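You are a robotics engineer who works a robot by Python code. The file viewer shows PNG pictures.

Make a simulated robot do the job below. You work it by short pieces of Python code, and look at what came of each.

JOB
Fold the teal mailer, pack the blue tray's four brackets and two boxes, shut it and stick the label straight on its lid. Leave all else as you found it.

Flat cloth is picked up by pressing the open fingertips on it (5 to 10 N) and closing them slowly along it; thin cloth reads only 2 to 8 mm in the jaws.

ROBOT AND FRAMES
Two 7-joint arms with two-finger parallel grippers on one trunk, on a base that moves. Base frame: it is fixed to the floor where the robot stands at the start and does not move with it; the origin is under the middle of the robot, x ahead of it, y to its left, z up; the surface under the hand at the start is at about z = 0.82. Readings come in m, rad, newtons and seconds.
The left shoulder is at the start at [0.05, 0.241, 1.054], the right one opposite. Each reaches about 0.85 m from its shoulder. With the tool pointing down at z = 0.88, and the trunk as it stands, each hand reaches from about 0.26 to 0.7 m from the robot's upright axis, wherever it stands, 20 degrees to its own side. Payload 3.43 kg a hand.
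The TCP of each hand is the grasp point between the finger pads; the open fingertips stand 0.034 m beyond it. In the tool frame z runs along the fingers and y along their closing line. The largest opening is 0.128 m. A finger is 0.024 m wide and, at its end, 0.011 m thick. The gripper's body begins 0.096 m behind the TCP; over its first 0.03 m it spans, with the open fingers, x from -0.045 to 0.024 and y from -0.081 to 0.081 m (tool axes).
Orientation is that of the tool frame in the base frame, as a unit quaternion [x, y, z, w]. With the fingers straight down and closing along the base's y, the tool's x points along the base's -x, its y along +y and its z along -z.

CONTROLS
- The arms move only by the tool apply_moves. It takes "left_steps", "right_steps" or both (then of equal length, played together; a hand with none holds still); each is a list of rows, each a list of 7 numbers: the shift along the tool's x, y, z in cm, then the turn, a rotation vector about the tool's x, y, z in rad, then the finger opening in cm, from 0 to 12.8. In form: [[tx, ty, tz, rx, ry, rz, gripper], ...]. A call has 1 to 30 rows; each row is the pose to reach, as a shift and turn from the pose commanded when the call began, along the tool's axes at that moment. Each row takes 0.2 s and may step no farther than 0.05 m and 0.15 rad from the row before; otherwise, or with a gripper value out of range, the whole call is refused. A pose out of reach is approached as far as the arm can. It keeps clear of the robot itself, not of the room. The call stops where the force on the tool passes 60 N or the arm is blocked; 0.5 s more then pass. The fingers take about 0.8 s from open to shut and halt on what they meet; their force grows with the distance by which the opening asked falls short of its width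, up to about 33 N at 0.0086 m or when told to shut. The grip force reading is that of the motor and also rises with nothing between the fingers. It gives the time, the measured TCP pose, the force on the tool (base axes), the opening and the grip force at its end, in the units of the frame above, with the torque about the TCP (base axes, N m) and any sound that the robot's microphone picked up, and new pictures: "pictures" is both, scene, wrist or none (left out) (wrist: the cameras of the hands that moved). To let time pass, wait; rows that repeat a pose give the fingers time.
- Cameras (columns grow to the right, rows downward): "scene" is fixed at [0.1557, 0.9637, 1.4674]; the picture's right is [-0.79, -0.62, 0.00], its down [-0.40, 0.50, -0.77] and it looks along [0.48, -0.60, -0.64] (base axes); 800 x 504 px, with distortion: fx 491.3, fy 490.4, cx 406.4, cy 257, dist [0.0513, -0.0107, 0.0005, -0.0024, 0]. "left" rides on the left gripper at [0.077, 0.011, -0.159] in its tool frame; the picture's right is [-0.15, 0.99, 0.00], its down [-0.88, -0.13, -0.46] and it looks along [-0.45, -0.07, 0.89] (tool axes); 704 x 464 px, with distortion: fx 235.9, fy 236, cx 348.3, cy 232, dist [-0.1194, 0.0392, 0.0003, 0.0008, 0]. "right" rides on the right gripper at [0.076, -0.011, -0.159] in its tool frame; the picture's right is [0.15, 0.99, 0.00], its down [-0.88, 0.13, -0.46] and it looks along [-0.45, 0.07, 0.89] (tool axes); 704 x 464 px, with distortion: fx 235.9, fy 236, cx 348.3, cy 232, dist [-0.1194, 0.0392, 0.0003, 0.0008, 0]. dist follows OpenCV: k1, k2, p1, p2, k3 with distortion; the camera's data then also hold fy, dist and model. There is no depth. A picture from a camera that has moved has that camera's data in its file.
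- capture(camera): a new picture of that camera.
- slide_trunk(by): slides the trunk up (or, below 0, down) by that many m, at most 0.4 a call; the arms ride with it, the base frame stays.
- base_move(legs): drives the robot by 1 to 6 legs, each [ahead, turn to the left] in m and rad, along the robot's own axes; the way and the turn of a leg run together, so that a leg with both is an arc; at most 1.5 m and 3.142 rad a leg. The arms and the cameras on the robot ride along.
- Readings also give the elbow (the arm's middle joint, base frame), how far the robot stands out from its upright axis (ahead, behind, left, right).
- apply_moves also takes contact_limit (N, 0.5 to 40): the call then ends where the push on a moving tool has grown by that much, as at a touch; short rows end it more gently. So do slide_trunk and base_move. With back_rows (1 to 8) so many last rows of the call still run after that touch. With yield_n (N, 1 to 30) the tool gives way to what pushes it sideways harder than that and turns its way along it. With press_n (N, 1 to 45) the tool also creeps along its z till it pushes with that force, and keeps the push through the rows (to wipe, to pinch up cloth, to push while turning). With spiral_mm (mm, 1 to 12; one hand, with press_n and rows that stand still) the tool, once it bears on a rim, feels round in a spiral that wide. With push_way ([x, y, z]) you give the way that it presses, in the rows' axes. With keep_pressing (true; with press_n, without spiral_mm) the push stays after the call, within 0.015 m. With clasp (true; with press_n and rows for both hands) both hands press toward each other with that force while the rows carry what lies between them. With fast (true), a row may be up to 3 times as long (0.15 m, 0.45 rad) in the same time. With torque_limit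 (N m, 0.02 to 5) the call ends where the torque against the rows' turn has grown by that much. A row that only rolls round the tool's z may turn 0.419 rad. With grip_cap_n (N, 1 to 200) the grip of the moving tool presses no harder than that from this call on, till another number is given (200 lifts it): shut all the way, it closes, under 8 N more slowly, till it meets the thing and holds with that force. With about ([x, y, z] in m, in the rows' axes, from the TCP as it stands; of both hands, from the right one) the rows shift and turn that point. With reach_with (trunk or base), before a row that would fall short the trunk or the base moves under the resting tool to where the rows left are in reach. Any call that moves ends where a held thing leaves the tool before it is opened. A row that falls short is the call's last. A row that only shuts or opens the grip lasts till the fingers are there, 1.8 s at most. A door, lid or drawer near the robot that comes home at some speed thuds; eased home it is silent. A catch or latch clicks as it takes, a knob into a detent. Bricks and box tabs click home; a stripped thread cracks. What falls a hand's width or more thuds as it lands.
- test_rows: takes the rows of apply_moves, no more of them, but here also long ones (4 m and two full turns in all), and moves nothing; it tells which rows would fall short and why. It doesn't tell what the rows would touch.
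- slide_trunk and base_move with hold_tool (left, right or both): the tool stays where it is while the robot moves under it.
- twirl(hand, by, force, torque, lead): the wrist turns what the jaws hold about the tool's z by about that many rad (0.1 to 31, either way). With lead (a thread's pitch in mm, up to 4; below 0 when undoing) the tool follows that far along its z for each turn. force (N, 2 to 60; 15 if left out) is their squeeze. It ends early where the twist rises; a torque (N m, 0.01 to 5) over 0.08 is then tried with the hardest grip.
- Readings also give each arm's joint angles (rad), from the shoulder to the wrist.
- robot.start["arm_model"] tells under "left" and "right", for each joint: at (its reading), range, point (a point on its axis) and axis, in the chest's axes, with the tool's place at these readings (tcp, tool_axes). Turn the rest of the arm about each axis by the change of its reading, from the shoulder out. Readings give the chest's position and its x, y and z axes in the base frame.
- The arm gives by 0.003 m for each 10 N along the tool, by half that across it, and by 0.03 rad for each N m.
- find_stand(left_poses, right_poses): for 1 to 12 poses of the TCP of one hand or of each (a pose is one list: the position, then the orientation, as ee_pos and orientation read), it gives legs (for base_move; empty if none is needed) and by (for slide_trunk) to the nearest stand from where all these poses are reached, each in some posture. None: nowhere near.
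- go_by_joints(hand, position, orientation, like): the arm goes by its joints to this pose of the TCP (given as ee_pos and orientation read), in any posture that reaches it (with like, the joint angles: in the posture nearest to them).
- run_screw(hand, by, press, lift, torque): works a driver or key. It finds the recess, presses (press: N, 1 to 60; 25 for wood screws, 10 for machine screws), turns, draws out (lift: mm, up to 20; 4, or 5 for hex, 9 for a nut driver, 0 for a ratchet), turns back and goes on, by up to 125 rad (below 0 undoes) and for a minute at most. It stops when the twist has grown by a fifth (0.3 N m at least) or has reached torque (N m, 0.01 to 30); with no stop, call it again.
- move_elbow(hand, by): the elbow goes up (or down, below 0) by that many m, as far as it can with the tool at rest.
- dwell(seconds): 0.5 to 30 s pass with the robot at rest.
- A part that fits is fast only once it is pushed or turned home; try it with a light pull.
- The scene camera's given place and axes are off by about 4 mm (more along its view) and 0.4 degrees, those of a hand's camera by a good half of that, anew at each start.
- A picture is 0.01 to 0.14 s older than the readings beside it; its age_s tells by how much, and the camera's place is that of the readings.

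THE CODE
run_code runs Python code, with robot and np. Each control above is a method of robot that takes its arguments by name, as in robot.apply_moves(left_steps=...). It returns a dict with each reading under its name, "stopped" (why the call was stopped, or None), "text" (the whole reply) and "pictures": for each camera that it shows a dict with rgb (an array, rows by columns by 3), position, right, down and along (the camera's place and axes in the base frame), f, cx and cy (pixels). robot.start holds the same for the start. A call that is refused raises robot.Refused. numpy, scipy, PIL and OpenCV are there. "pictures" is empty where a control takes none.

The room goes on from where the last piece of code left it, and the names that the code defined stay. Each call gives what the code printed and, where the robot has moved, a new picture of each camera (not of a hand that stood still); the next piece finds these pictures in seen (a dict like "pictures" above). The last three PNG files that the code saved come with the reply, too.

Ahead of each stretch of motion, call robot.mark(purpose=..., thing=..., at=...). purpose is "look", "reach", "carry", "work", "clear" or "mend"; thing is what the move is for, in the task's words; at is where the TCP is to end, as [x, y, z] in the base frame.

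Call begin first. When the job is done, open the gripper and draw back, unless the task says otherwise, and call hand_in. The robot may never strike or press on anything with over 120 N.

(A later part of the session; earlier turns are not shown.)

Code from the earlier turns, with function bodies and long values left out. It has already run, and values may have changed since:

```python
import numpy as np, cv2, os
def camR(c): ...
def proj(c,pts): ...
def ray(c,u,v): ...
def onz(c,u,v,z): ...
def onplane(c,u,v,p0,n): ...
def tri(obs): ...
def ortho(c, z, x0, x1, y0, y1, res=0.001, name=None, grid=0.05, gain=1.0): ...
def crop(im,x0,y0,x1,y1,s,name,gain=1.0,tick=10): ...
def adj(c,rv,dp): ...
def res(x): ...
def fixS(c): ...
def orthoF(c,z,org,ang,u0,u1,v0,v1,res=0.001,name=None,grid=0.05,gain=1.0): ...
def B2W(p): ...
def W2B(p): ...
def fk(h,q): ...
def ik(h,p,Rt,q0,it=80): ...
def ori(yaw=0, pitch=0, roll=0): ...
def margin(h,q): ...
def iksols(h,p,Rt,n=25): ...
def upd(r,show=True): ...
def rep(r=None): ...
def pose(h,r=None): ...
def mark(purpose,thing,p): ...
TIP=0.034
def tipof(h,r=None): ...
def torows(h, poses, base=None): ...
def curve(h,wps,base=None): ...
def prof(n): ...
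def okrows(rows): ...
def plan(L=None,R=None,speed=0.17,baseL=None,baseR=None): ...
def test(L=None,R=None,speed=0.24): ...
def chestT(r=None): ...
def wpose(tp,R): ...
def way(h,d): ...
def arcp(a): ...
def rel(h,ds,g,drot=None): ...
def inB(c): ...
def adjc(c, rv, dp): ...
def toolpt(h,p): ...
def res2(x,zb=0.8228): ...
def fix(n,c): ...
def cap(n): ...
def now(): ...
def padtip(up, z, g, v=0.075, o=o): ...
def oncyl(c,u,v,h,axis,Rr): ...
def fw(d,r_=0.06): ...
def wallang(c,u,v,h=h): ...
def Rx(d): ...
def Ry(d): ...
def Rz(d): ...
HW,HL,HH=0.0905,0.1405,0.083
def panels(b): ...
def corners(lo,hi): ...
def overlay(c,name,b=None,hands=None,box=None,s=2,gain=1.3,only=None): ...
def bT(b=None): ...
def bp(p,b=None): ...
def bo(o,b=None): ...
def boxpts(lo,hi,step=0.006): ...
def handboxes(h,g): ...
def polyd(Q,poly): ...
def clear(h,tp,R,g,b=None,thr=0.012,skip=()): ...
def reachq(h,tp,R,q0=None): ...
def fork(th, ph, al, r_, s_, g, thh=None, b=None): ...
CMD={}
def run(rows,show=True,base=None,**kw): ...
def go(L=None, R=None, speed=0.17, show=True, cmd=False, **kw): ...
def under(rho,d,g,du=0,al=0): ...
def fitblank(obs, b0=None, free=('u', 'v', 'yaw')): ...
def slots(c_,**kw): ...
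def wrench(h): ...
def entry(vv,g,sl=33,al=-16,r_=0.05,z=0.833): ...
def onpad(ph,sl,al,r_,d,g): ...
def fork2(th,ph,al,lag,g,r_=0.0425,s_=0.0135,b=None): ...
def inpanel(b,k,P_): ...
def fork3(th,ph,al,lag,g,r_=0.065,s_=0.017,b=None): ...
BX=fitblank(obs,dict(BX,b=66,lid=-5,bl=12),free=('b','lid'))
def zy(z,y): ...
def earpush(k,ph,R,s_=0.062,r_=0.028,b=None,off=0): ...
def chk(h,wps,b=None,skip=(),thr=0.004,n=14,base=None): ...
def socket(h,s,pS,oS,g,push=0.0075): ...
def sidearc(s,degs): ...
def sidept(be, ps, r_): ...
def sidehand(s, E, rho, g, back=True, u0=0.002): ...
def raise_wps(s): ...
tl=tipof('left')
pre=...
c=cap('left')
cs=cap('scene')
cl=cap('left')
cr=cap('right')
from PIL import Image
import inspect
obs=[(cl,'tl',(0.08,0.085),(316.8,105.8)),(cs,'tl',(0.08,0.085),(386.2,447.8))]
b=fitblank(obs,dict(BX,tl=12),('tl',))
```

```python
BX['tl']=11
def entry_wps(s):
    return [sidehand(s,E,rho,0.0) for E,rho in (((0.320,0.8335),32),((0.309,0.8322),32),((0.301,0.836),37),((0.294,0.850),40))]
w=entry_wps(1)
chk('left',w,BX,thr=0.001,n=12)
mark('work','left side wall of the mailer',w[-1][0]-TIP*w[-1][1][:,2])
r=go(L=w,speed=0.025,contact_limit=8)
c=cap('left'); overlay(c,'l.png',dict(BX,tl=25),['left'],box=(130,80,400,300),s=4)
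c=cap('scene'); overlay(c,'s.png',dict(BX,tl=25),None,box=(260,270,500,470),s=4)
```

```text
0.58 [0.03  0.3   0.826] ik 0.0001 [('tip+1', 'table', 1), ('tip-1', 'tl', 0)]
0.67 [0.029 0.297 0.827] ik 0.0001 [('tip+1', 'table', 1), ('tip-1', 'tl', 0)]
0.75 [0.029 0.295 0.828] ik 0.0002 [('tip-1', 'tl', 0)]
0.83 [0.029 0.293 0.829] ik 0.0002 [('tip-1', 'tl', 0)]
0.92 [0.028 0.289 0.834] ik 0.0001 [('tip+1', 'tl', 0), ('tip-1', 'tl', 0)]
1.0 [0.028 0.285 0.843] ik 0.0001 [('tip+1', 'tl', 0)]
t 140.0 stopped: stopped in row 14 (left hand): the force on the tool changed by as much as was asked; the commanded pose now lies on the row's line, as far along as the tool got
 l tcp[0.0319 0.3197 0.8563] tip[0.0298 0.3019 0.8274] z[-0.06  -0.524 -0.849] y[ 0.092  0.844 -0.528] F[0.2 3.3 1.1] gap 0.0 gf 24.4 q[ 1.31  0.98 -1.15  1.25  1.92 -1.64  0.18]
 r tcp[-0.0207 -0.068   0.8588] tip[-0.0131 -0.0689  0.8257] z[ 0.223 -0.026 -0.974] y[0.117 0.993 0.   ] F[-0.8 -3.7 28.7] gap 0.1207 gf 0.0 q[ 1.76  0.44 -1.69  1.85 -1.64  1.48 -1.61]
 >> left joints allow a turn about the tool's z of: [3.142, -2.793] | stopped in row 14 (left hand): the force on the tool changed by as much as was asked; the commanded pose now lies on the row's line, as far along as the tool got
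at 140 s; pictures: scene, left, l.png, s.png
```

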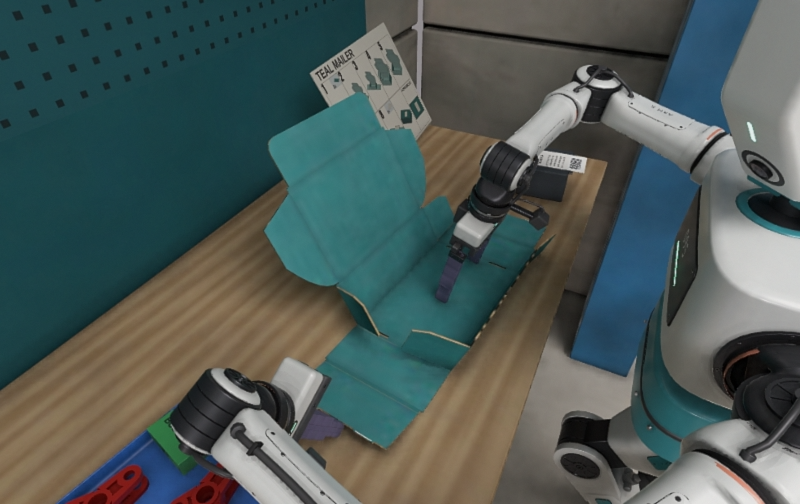

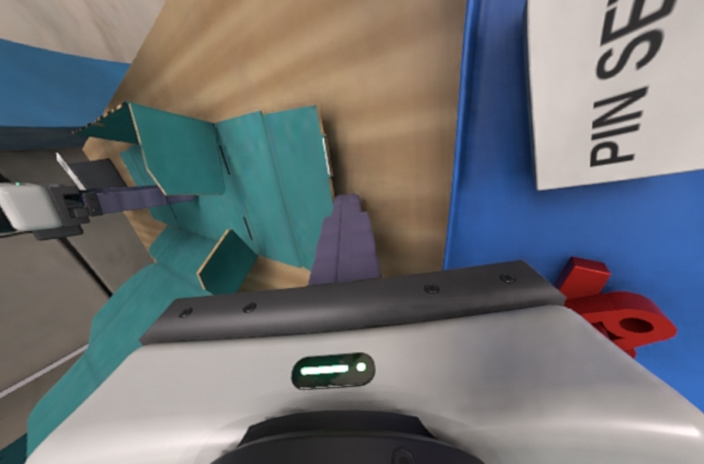

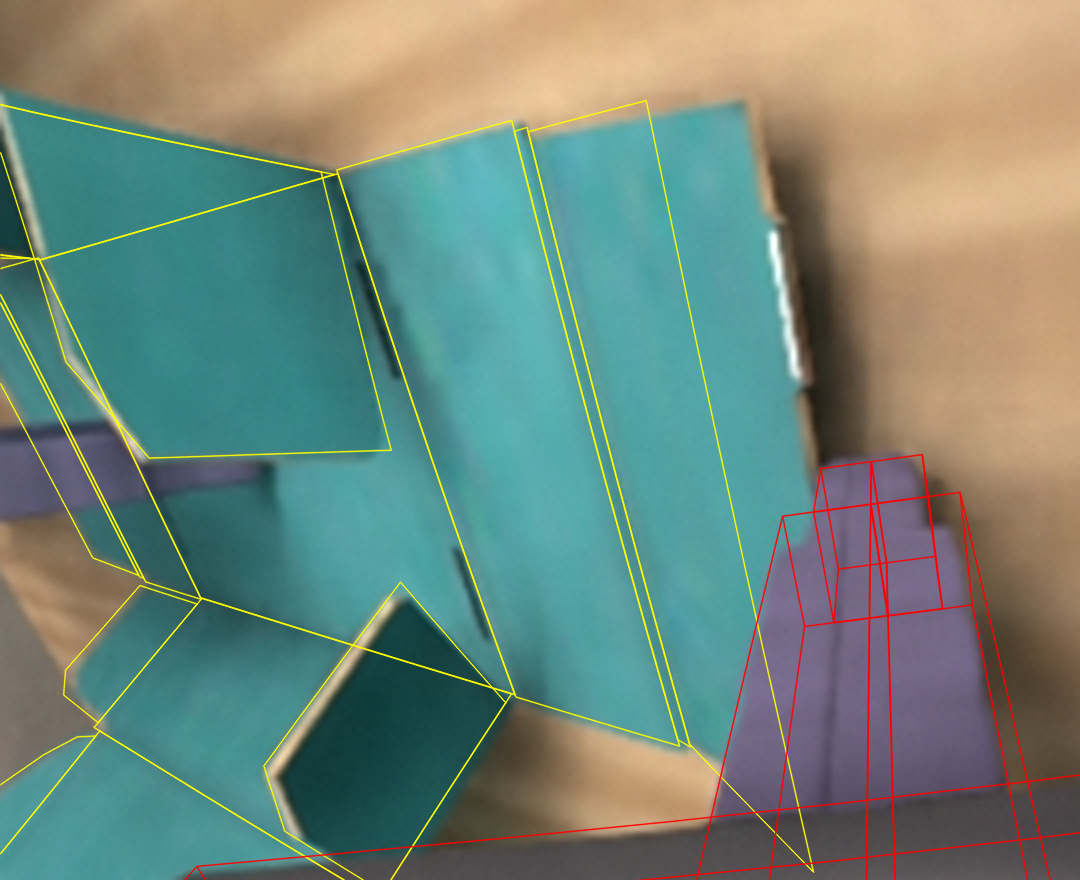

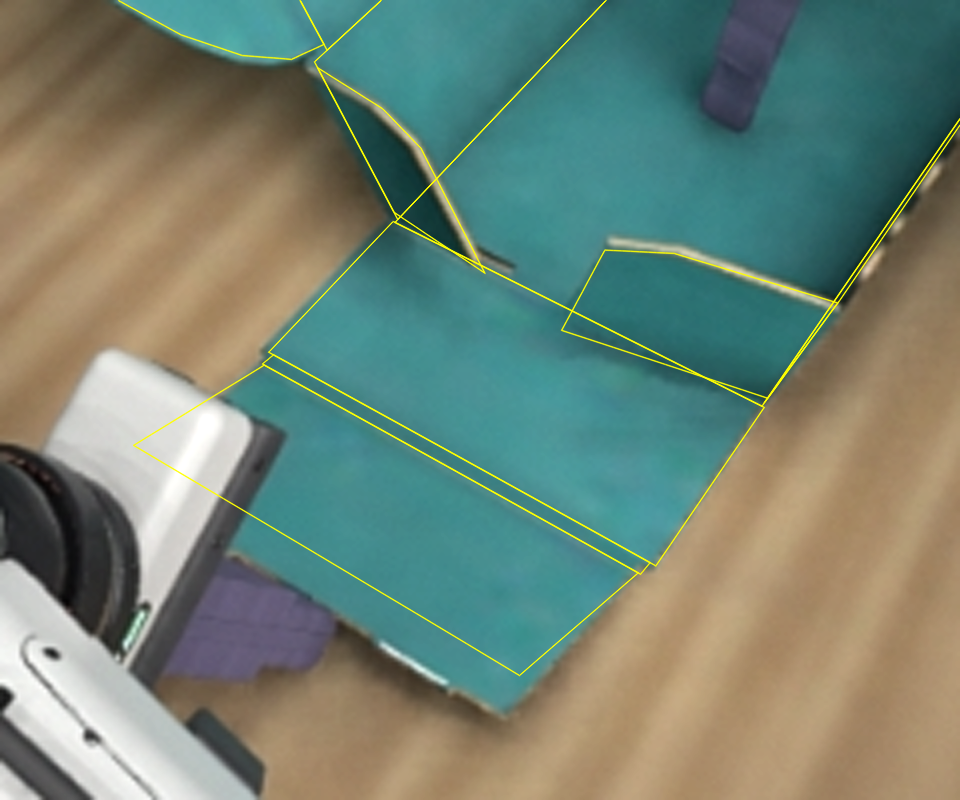

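```python
def entry_wps(s):
    return [sidehand(s,E,rho,0.0) for E,rho in (((0.3125,0.8292),22),((0.3068,0.8278),20),((0.3040,0.839),30),((0.2965,0.849),40),((0.285,0.868),41))]
w=entry_wps(1)
mark('work','left side wall of the mailer',w[-1][0]-TIP*w[-1][1][:,2])
r=go(L=w,speed=0.04,contact_limit=14)
c=cap('left'); overlay(c,'l.png',dict(BX,tl=25,sl=10),['left'],box=(130,80,400,300),s=4)
c=cap('scene'); overlay(c,'s.png',dict(BX,tl=25,sl=10),None,box=(260,270,500,470),s=4)
```

```text
t 145.6 stopped: None
 l tcp[0.03   0.2985 0.8847] tip[0.0274 0.2759 0.8594] z[-0.078 -0.665 -0.743] y[ 0.084  0.738 -0.669] F[0.3 1.7 0. ] gap 0.0 gf 25.3 q[ 1.27  0.96 -1.06  1.21  2.05 -1.67  0.17]
 r tcp[-0.0207 -0.068   0.8588] tip[-0.0131 -0.0689  0.8257] z[ 0.223 -0.026 -0.974] y[0.117 0.993 0.   ] F[-1.2 -4.6 28.6] gap 0.1207 gf 0.0 q[ 1.76  0.44 -1.69  1.85 -1.64  1.48 -1.61]
 >> left joints allow a turn about the tool's z of: [3.142, -2.967]
at 146 s; pictures: scene, left, l.png, s.png
```

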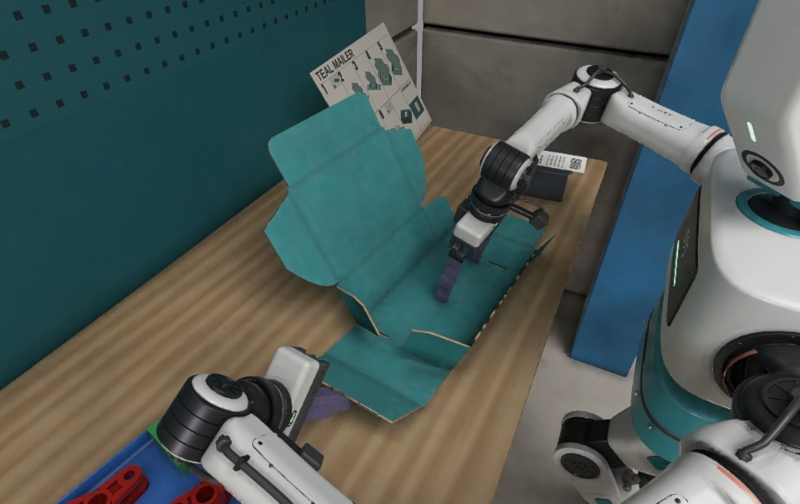

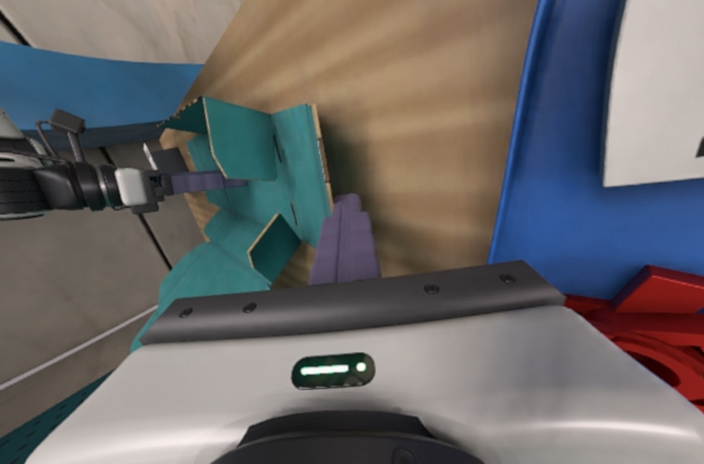

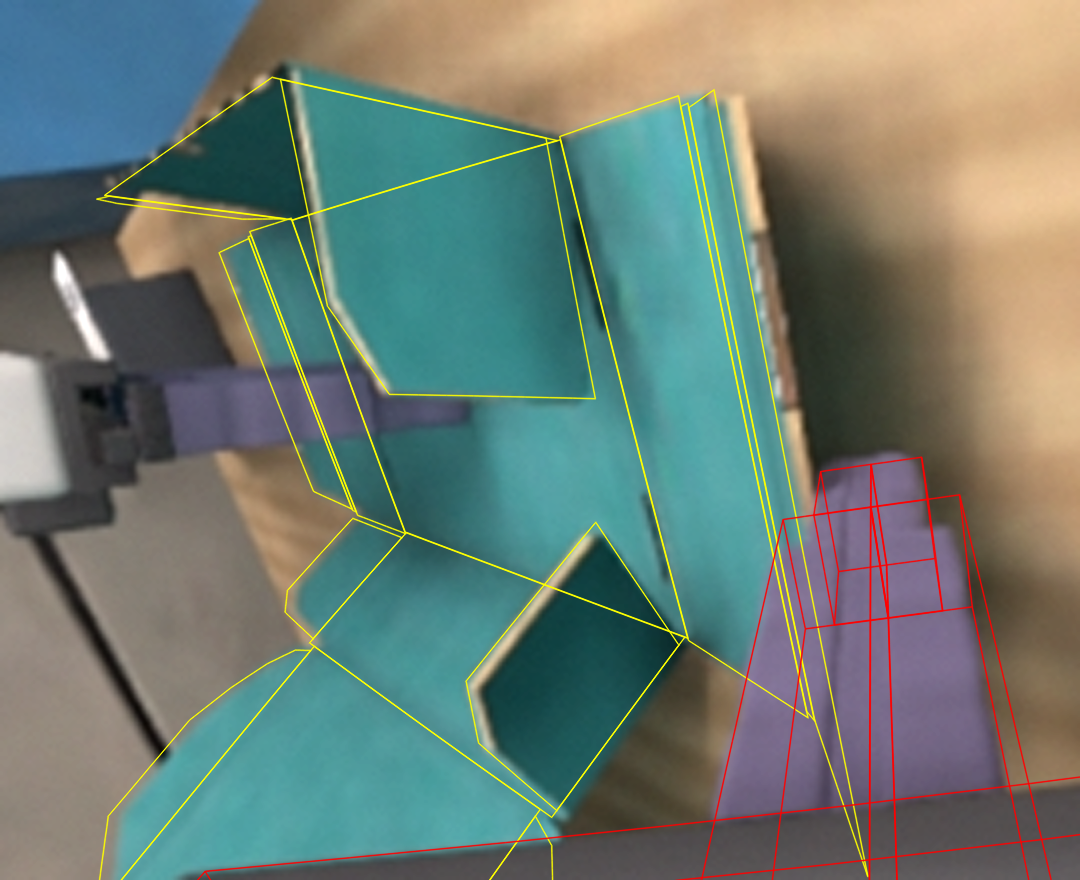

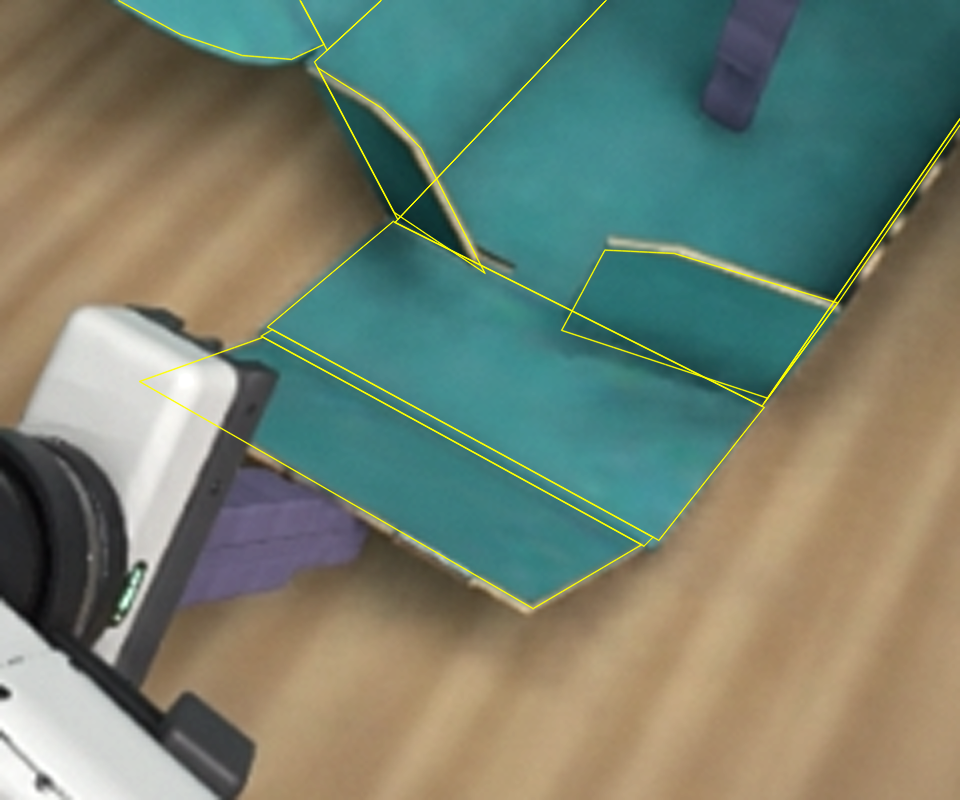

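```python
w=raise_wps(1)[1:]
chk('left',w,dict(BX,sl=90,tl=48),skip=('sl','tl','stl'),thr=0.006,n=12)
mark('work','left side wall of the mailer',w[-1][0]-TIP*w[-1][1][:,2])
r=go(L=w,speed=0.08,cmd=True)
b=dict(BX,tl=48,sl=90)
c=cap('left'); overlay(c,'l.png',b,['left'],box=(100,0,500,320),s=3)
c=cap('scene'); overlay(c,'s.png',b,None,box=(280,220,520,420),s=4)
c=cap('right'); overlay(c,'r.png',b,None,box=(400,60,704,400),s=3,gain=2)
```

```text
t 148.5 stopped: None
 l tcp[0.0121 0.147  0.9428] tip[0.0092 0.1226 0.9193] z[-0.084 -0.719 -0.69 ] y[ 0.073  0.687 -0.723] F[0.  0.2 3.3] gap 0.0761 gf 0.5 q[ 1.33  0.84 -1.07  1.51  2.09 -1.46  0.57]
 r tcp[-0.0207 -0.068   0.8588] tip[-0.013  -0.0689  0.8257] z[ 0.225 -0.026 -0.974] y[0.117 0.993 0.   ] F[-0.2 -2.6 28.9] gap 0.1207 gf 0.1 q[ 1.75  0.44 -1.69  1.85 -1.65  1.48 -1.61]
 >> left joints allow a turn about the tool's z of: [3.665, -2.618]
at 149 s; pictures: scene, left, l.png, s.png, r.png
```

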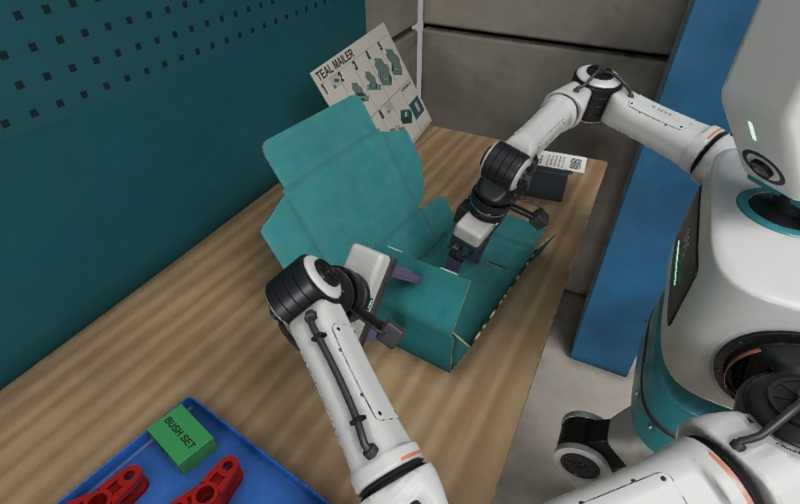

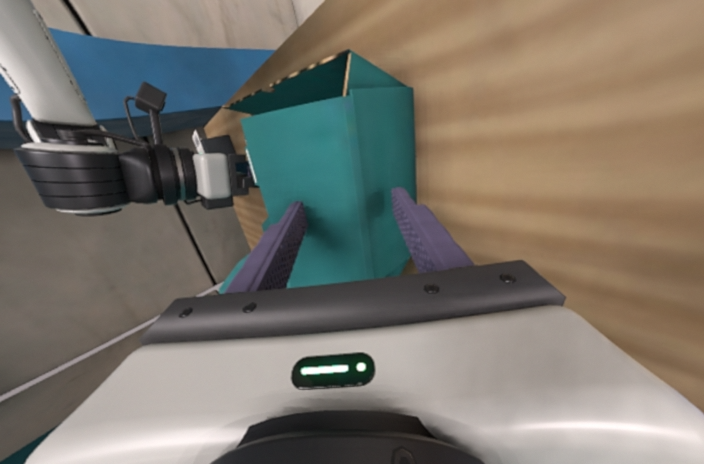

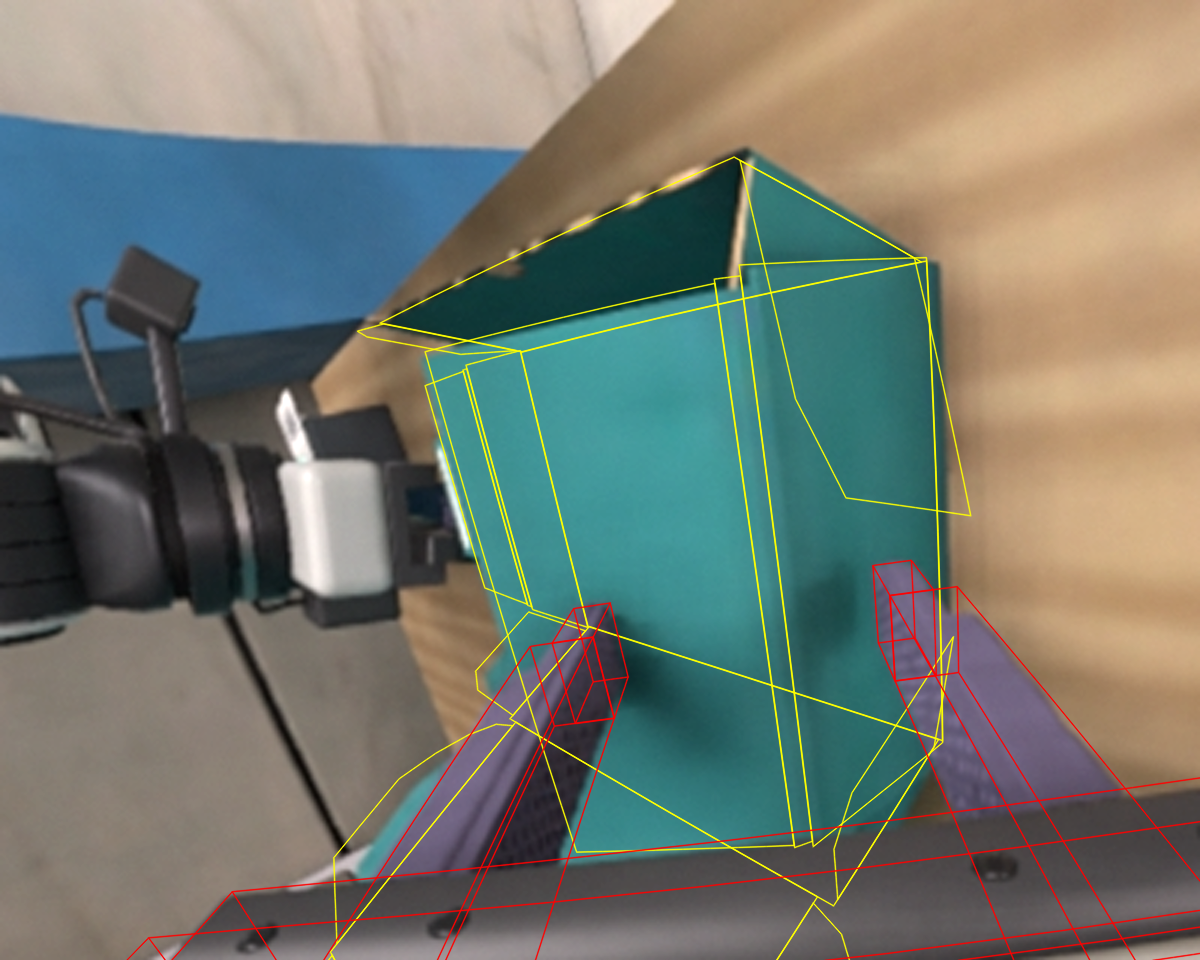

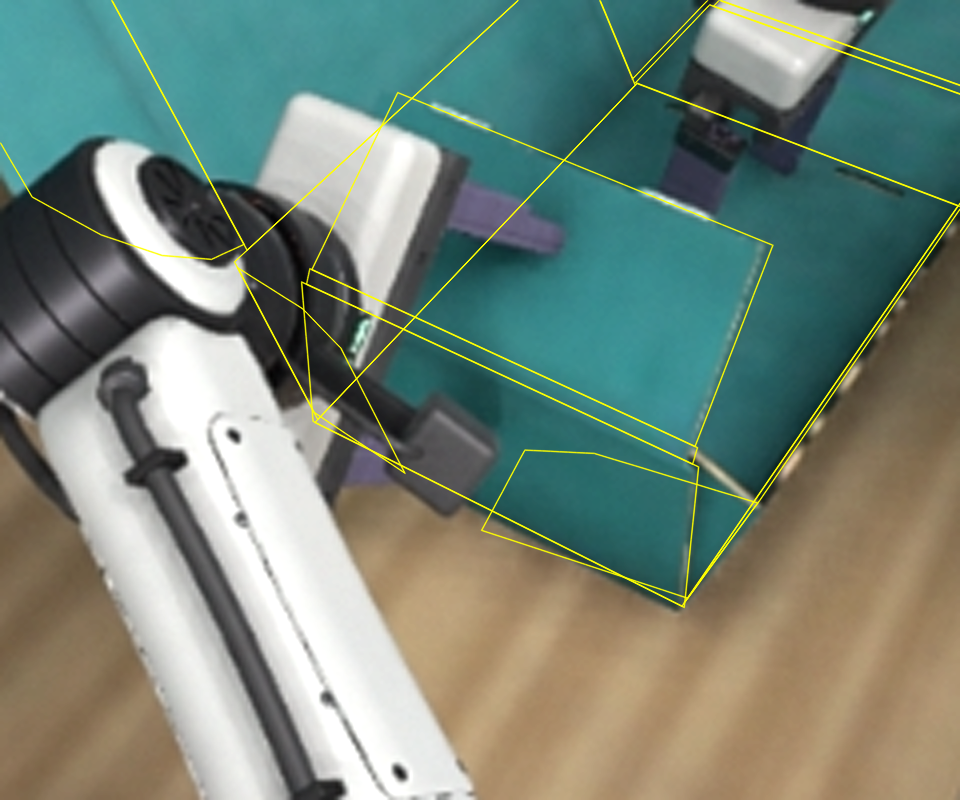

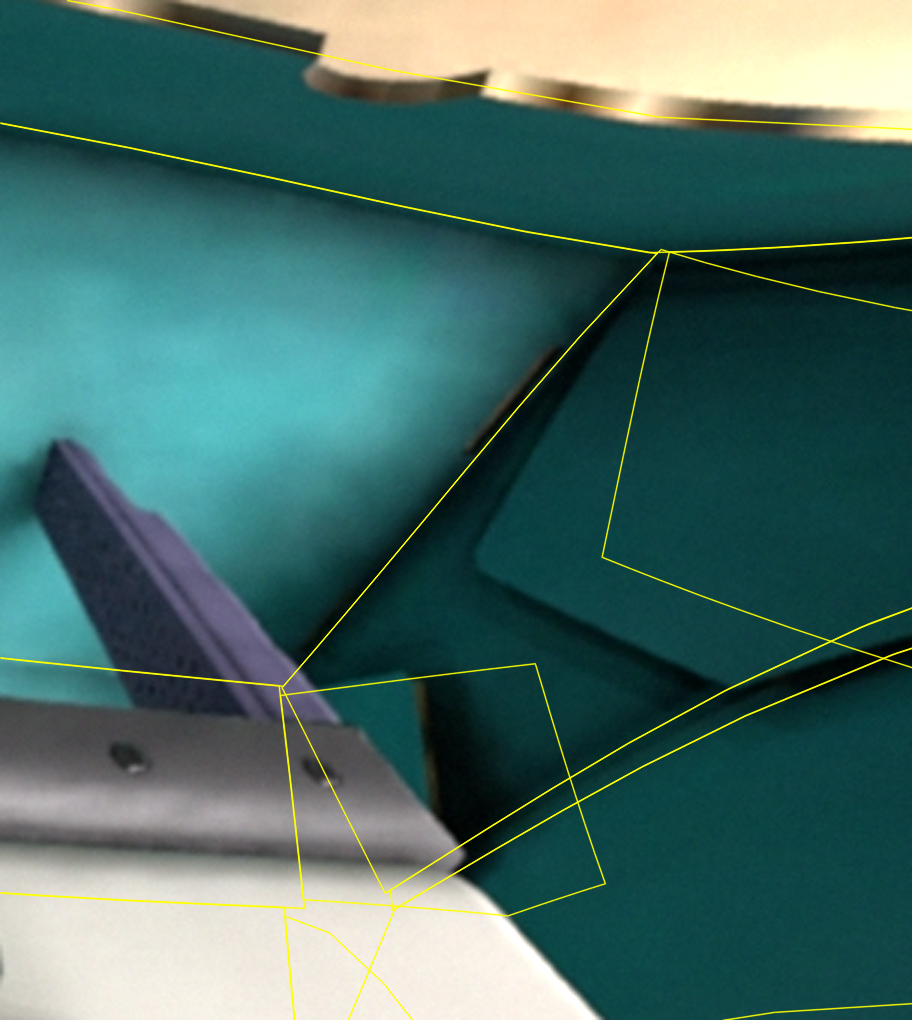

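```python
def pinchhand(s,E,rho,g,u0=0.002):
    # E: the outer finger's pad edge (distance out from the middle, height)
    R=ori(0,0,-s*rho); yo=s*R[:,1]
    return (bp(np.array([u0,s*E[0],E[1]])-yo*g/2),bo(R),g)
def roll_wps(s):
    return [pinchhand(s,E,rho,g_) for E,rho,g_ in (((0.155,0.882),45.3,0.0765),((0.1462,0.875),45.5,0.077),((0.1455,0.875),35,0.070),((0.1455,0.875),17,0.058),((0.1455,0.875),2,0.0465),((0.1455,0.870),0,0.028))]
BX.update(sl=90,tl=48,fl=90,bl=90,b=67)
w=roll_wps(1)[:4]
chk('left',w,BX,skip=('sl','tl','stl'),thr=0.008,n=12)
mark('work','left side wall of the mailer',w[-1][0]-TIP*w[-1][1][:,2])
r=go(L=w,speed=0.04,cmd=True)
b=dict(BX,tl=115,sl=90)
c=cap('left'); overlay(c,'l.png',b,['left'],box=(100,0,550,320),s=3,only=('sl','tl','stl','f','base'))
c=cap('scene'); overlay(c,'s.png',b,None,box=(280,220,520,420),s=4,only=('sl','tl','stl','f','b'))
c=cap('right'); overlay(c,'r.png',b,None,box=(400,60,704,400),s=3,gain=2.5,only=('tl','base'))
```

```text
0.17 [0.007 0.103 0.902] ik 0.0 [('tip+1', 'fl', 6), ('tip+1', 'bl', 5)]
0.25 [0.007 0.102 0.899] ik 0.0 [('tip+1', 'fl', 6), ('tip+1', 'bl', 4)]
0.33 [0.007 0.101 0.897] ik 0.0 [('tip+1', 'fl', 6), ('tip+1', 'bl', 4)]
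0.42 [0.007 0.101 0.896] ik 0.0 [('tip+1', 'fl', 6), ('tip+1', 'bl', 5)]
0.5 [0.007 0.101 0.894] ik 0.0 [('tip+1', 'fl', 6), ('tip+1', 'bl', 5)]
0.58 [0.007 0.101 0.892] ik 0.0 [('tip+1', 'fl', 7), ('tip+1', 'bl', 5)]
0.67 [0.007 0.101 0.891] ik 0.0 [('tip+1', 'fl', 7), ('tip+1', 'bl', 5)]
0.75 [0.007 0.101 0.889] ik 0.0 [('tip+1', 'fl', 7), ('tip+1', 'bl', 5)]
0.83 [0.007 0.101 0.887] ik 0.0 [('tip+1', 'fl', 7), ('tip+1', 'bl', 5)]
0.92 [0.007 0.101 0.885] ik 0.0 [('tip+1', 'fl', 6), ('tip+1', 'bl', 5)]
1.0 [0.007 0.102 0.883] ik 0.0 [('tip+1', 'fl', 6), ('tip+1', 'bl', 5)]
t 153.4 stopped: None
 l tcp[0.0079 0.1086 0.937 ] tip[0.0069 0.0964 0.9053] z[-0.031 -0.358 -0.933] y[ 0.11   0.927 -0.359] F[-2.  -0.2 32. ] gap 0.0609 gf 6.0 q[ 1.56  0.63 -1.25  1.56  1.8  -1.6   0.86]
 r tcp[-0.0206 -0.0679  0.8588] tip[-0.013  -0.0688  0.8257] z[ 0.223 -0.026 -0.974] y[0.117 0.993 0.   ] F[ 1.5 -2.6 25.8] gap 0.1207 gf 0.0 q[ 1.75  0.44 -1.69  1.84 -1.65  1.48 -1.62]
 >> left joints allow a turn about the tool's z of: [3.84, -2.094]
at 153 s; pictures: scene, left, l.png, s.png, r.png
```

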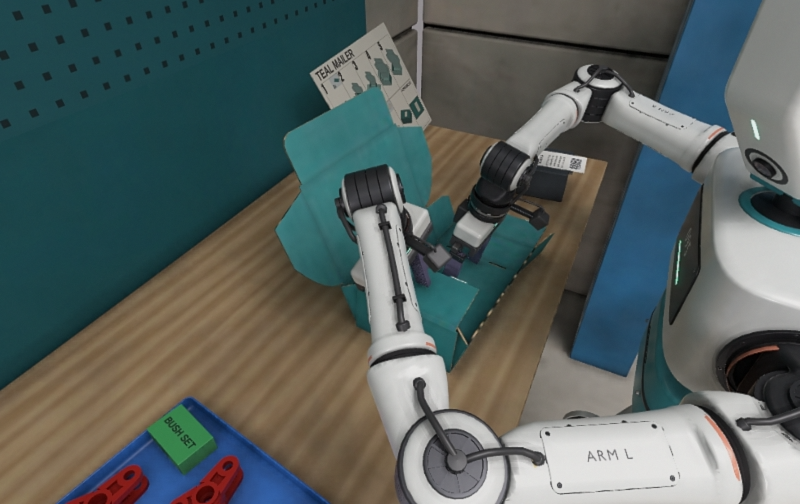

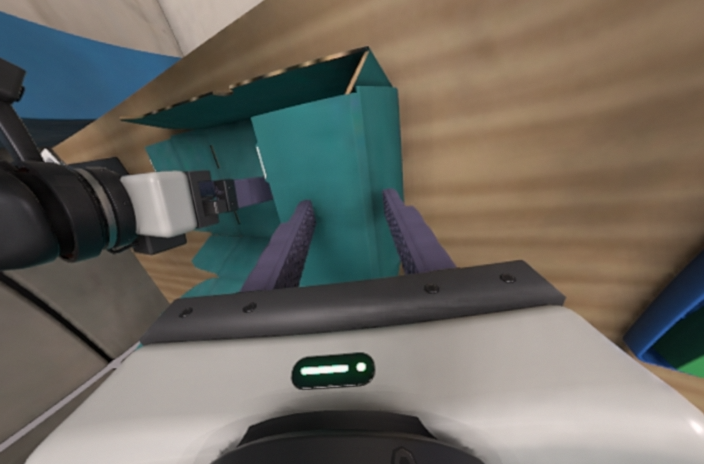

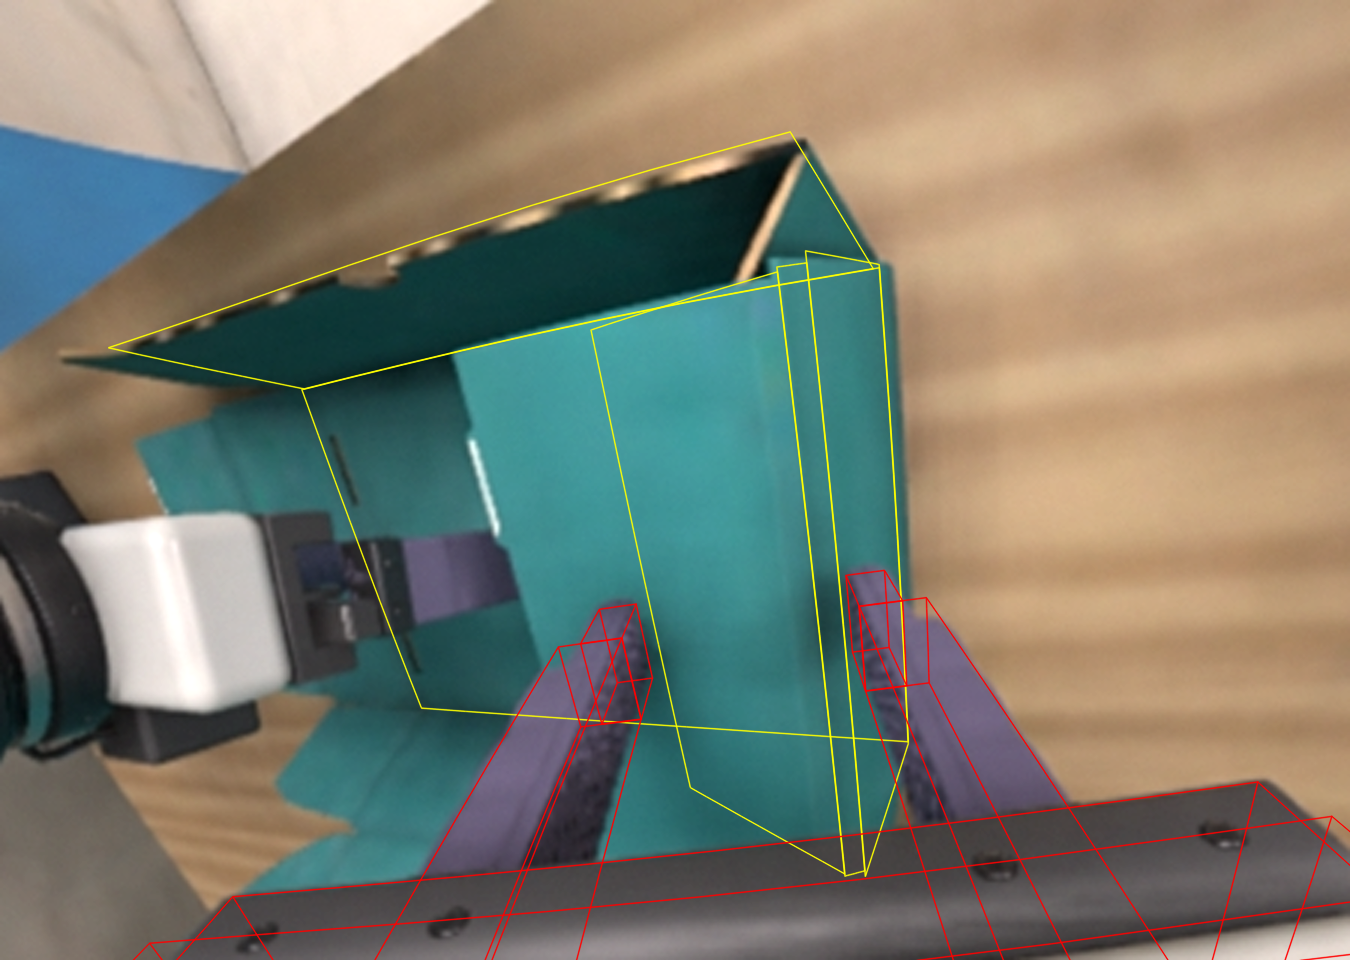

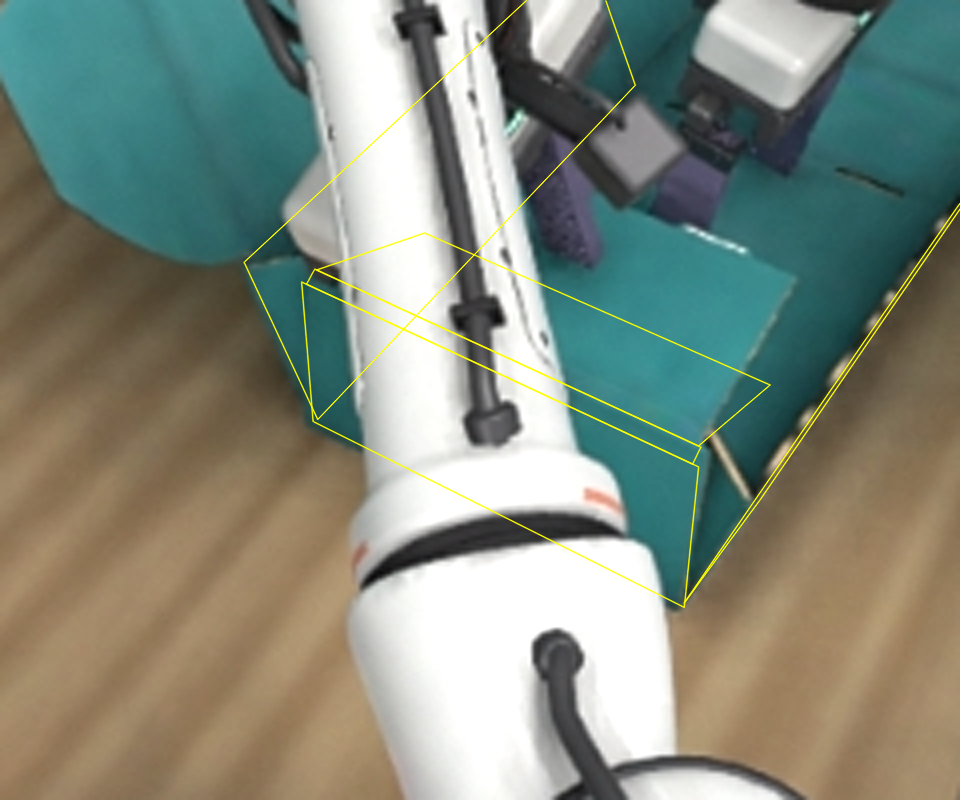

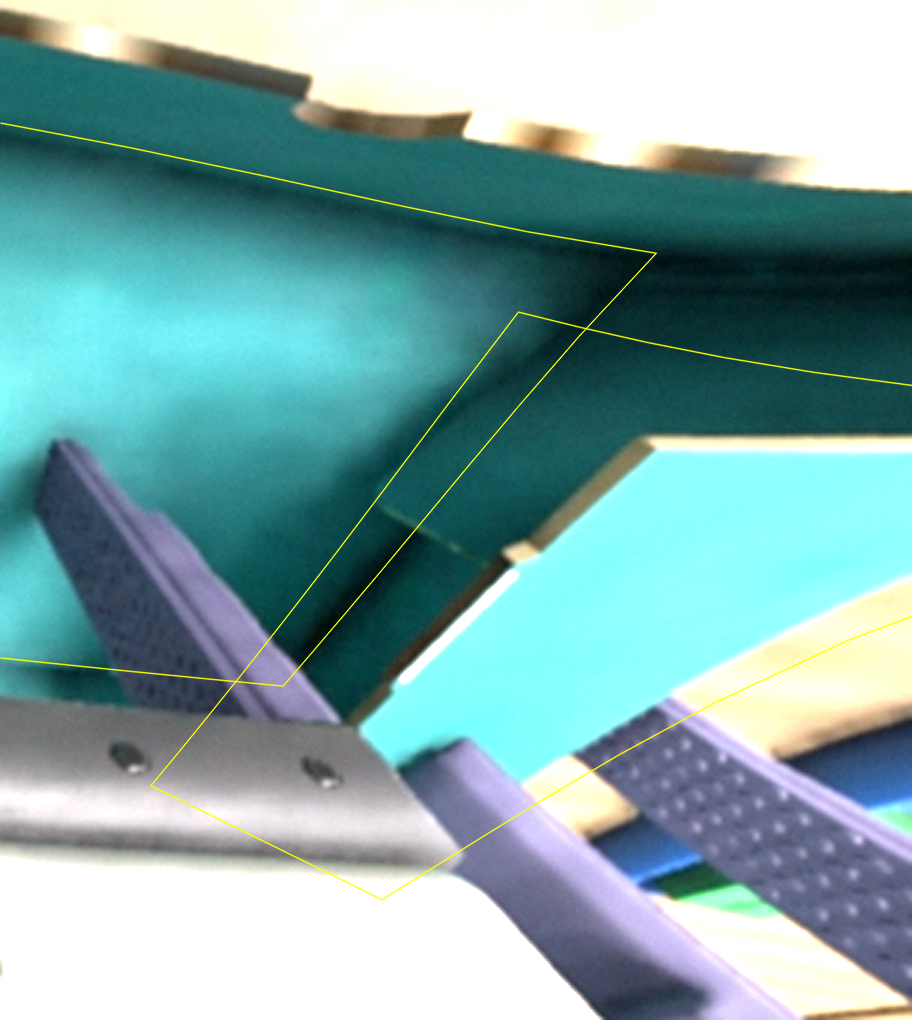

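```python
cs=cap('scene'); cl=cap('left'); cr=cap('right')
b=dict(BX,sl=93,tl=78,f=75,b=76,fl=108,bl=108)
overlay(cs,'s.png',b,None,box=(250,60,600,400),s=3.5)
overlay(cl,'l.png',b,None,box=(100,20,450,300),s=4,gain=1.6)
overlay(cr,'r.png',b,None,s=2,gain=2.5)
print(wrench('left'))
```

```text
(array([-1.9851, -0.1716, 32.    ]), array([-1.3218,  0.3668,  0.07  ]))
at 153 s; pictures: s.png, l.png, r.png
```

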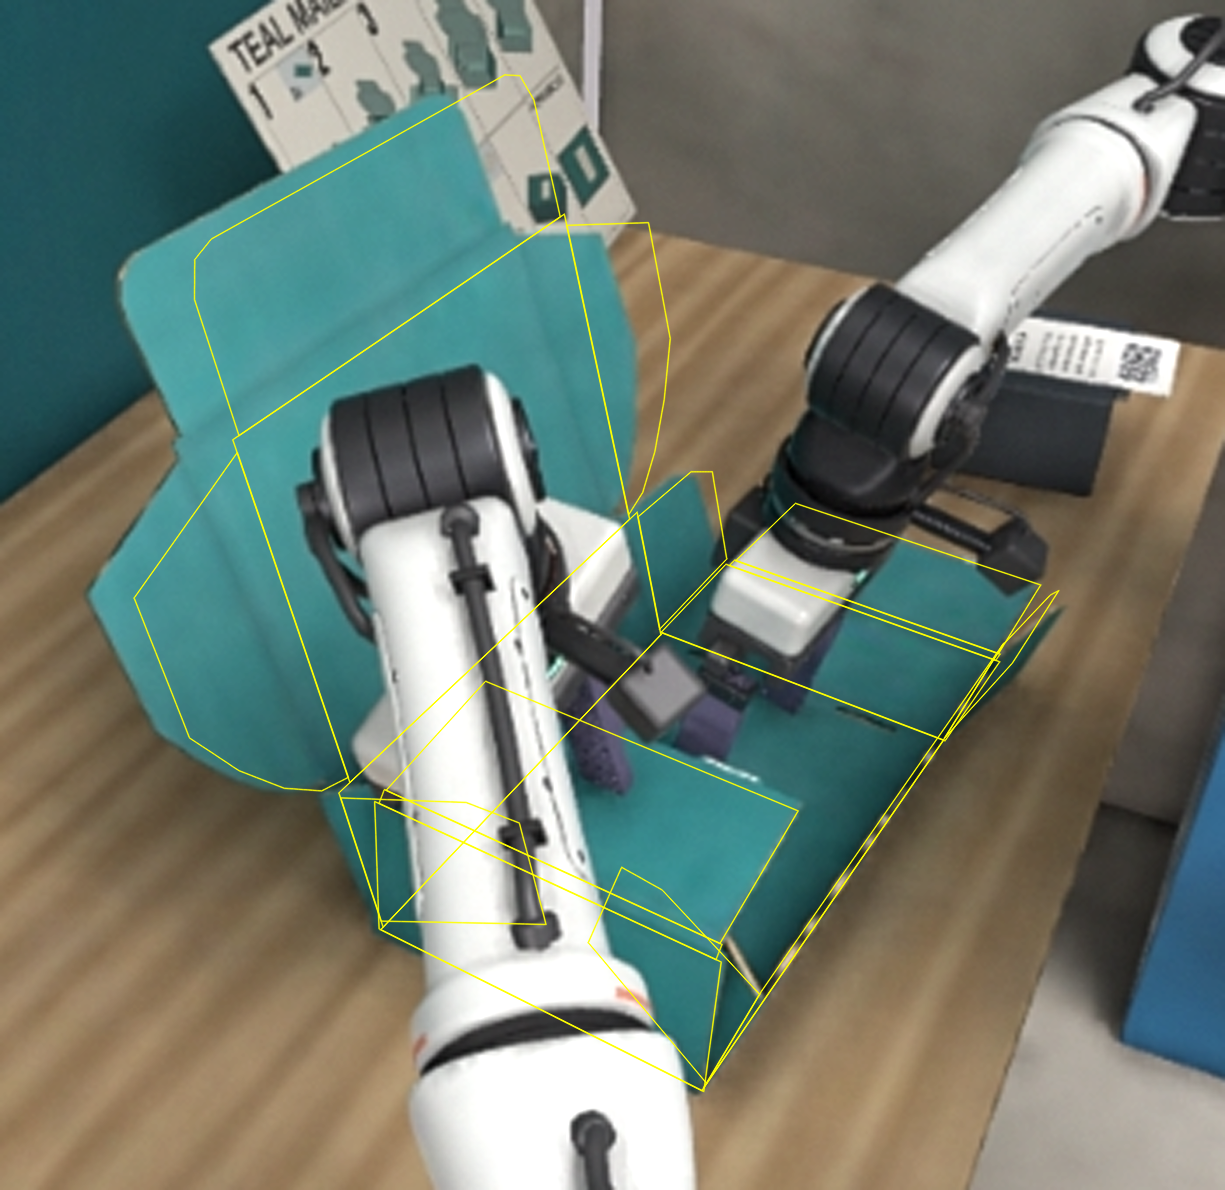

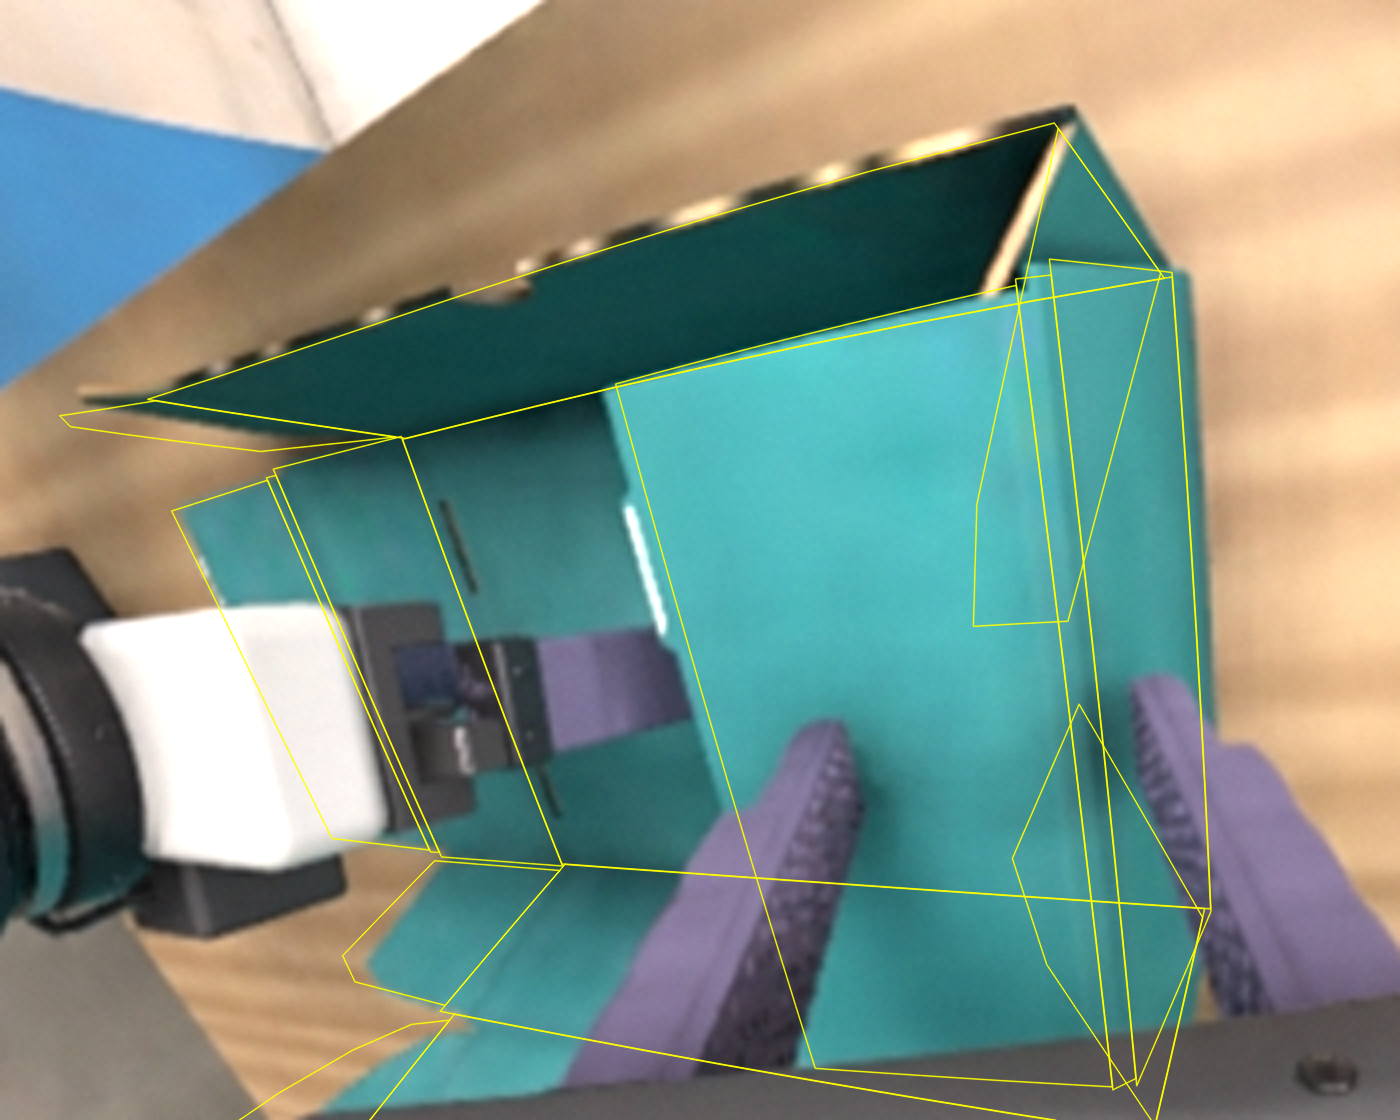

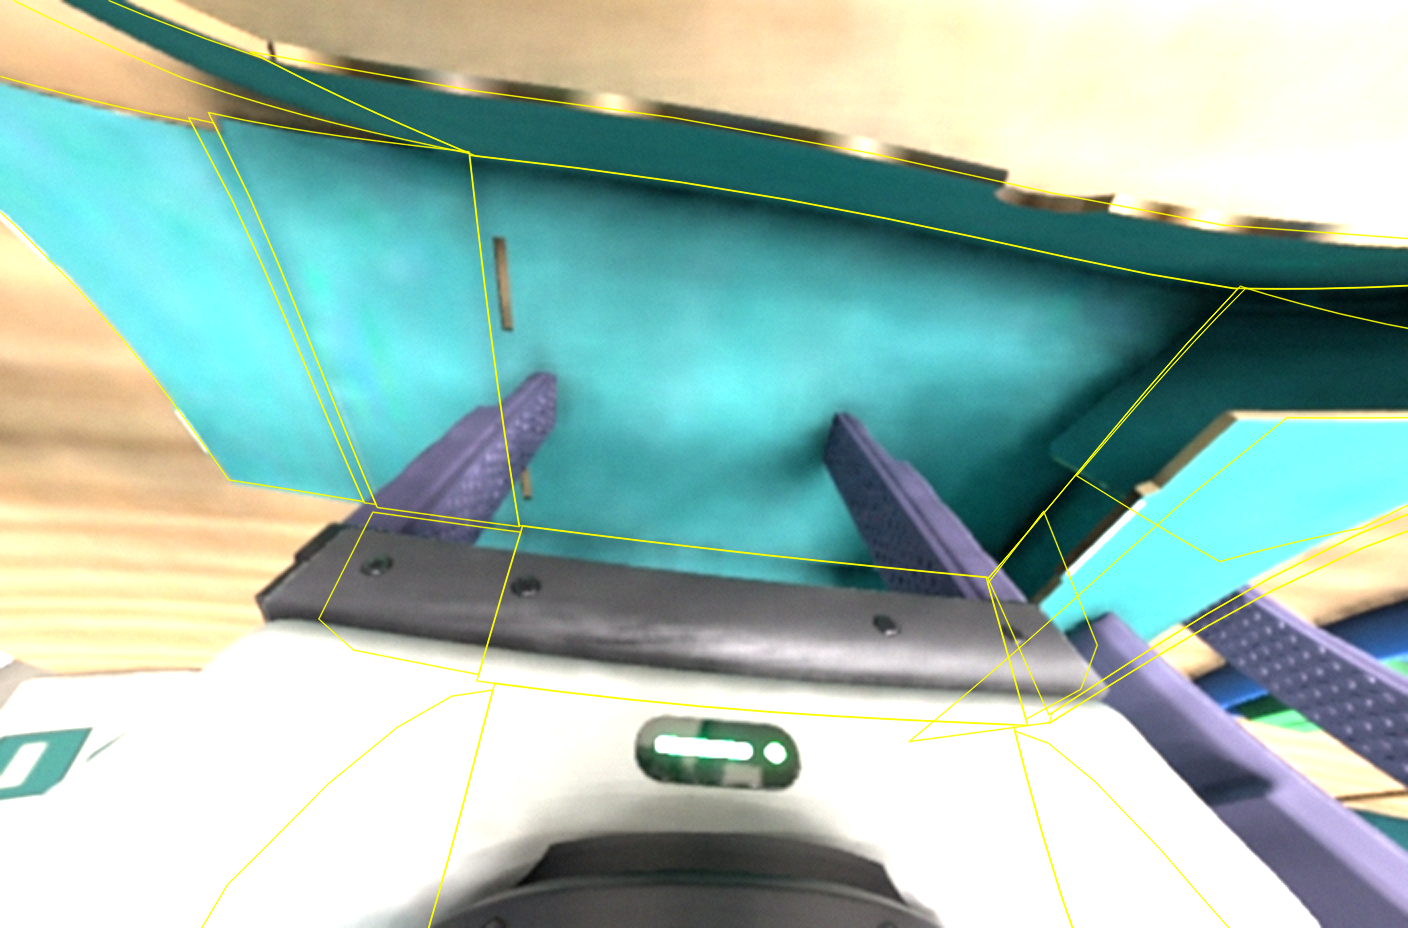

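```python
BX.update(sl=93.5,tl=83,f=74,b=70,fl=115,bl=120)
pL,RL=pose('left'); tL=pL+TIP*RL[:,2]
p,R_=pose('right'); CMD['right']=(p+0.018*R_[:,2],R_)
oF=bo(ori(0,3,0))
wR=[(tipof('right')+[-0.012,0.0,0.05],R_,0.12),(bp([-0.06,-0.05,0.922]),bo(ori(0,8,0)),0.12),(bp([-0.125,-0.047,0.922]),oF,0.12),(bp([-0.139,-0.045,0.905]),oF,0.12),(bp([-0.138,-0.045,0.886]),oF,0.12)]
wL=[(tL+[0,0,-0.0045],RL,0.061)]
chk('right',wR,BX,thr=0.008,n=20)
print(test(R=wR))
```

```text
every row is in reach
None
at 153 s; pictures: scene
```

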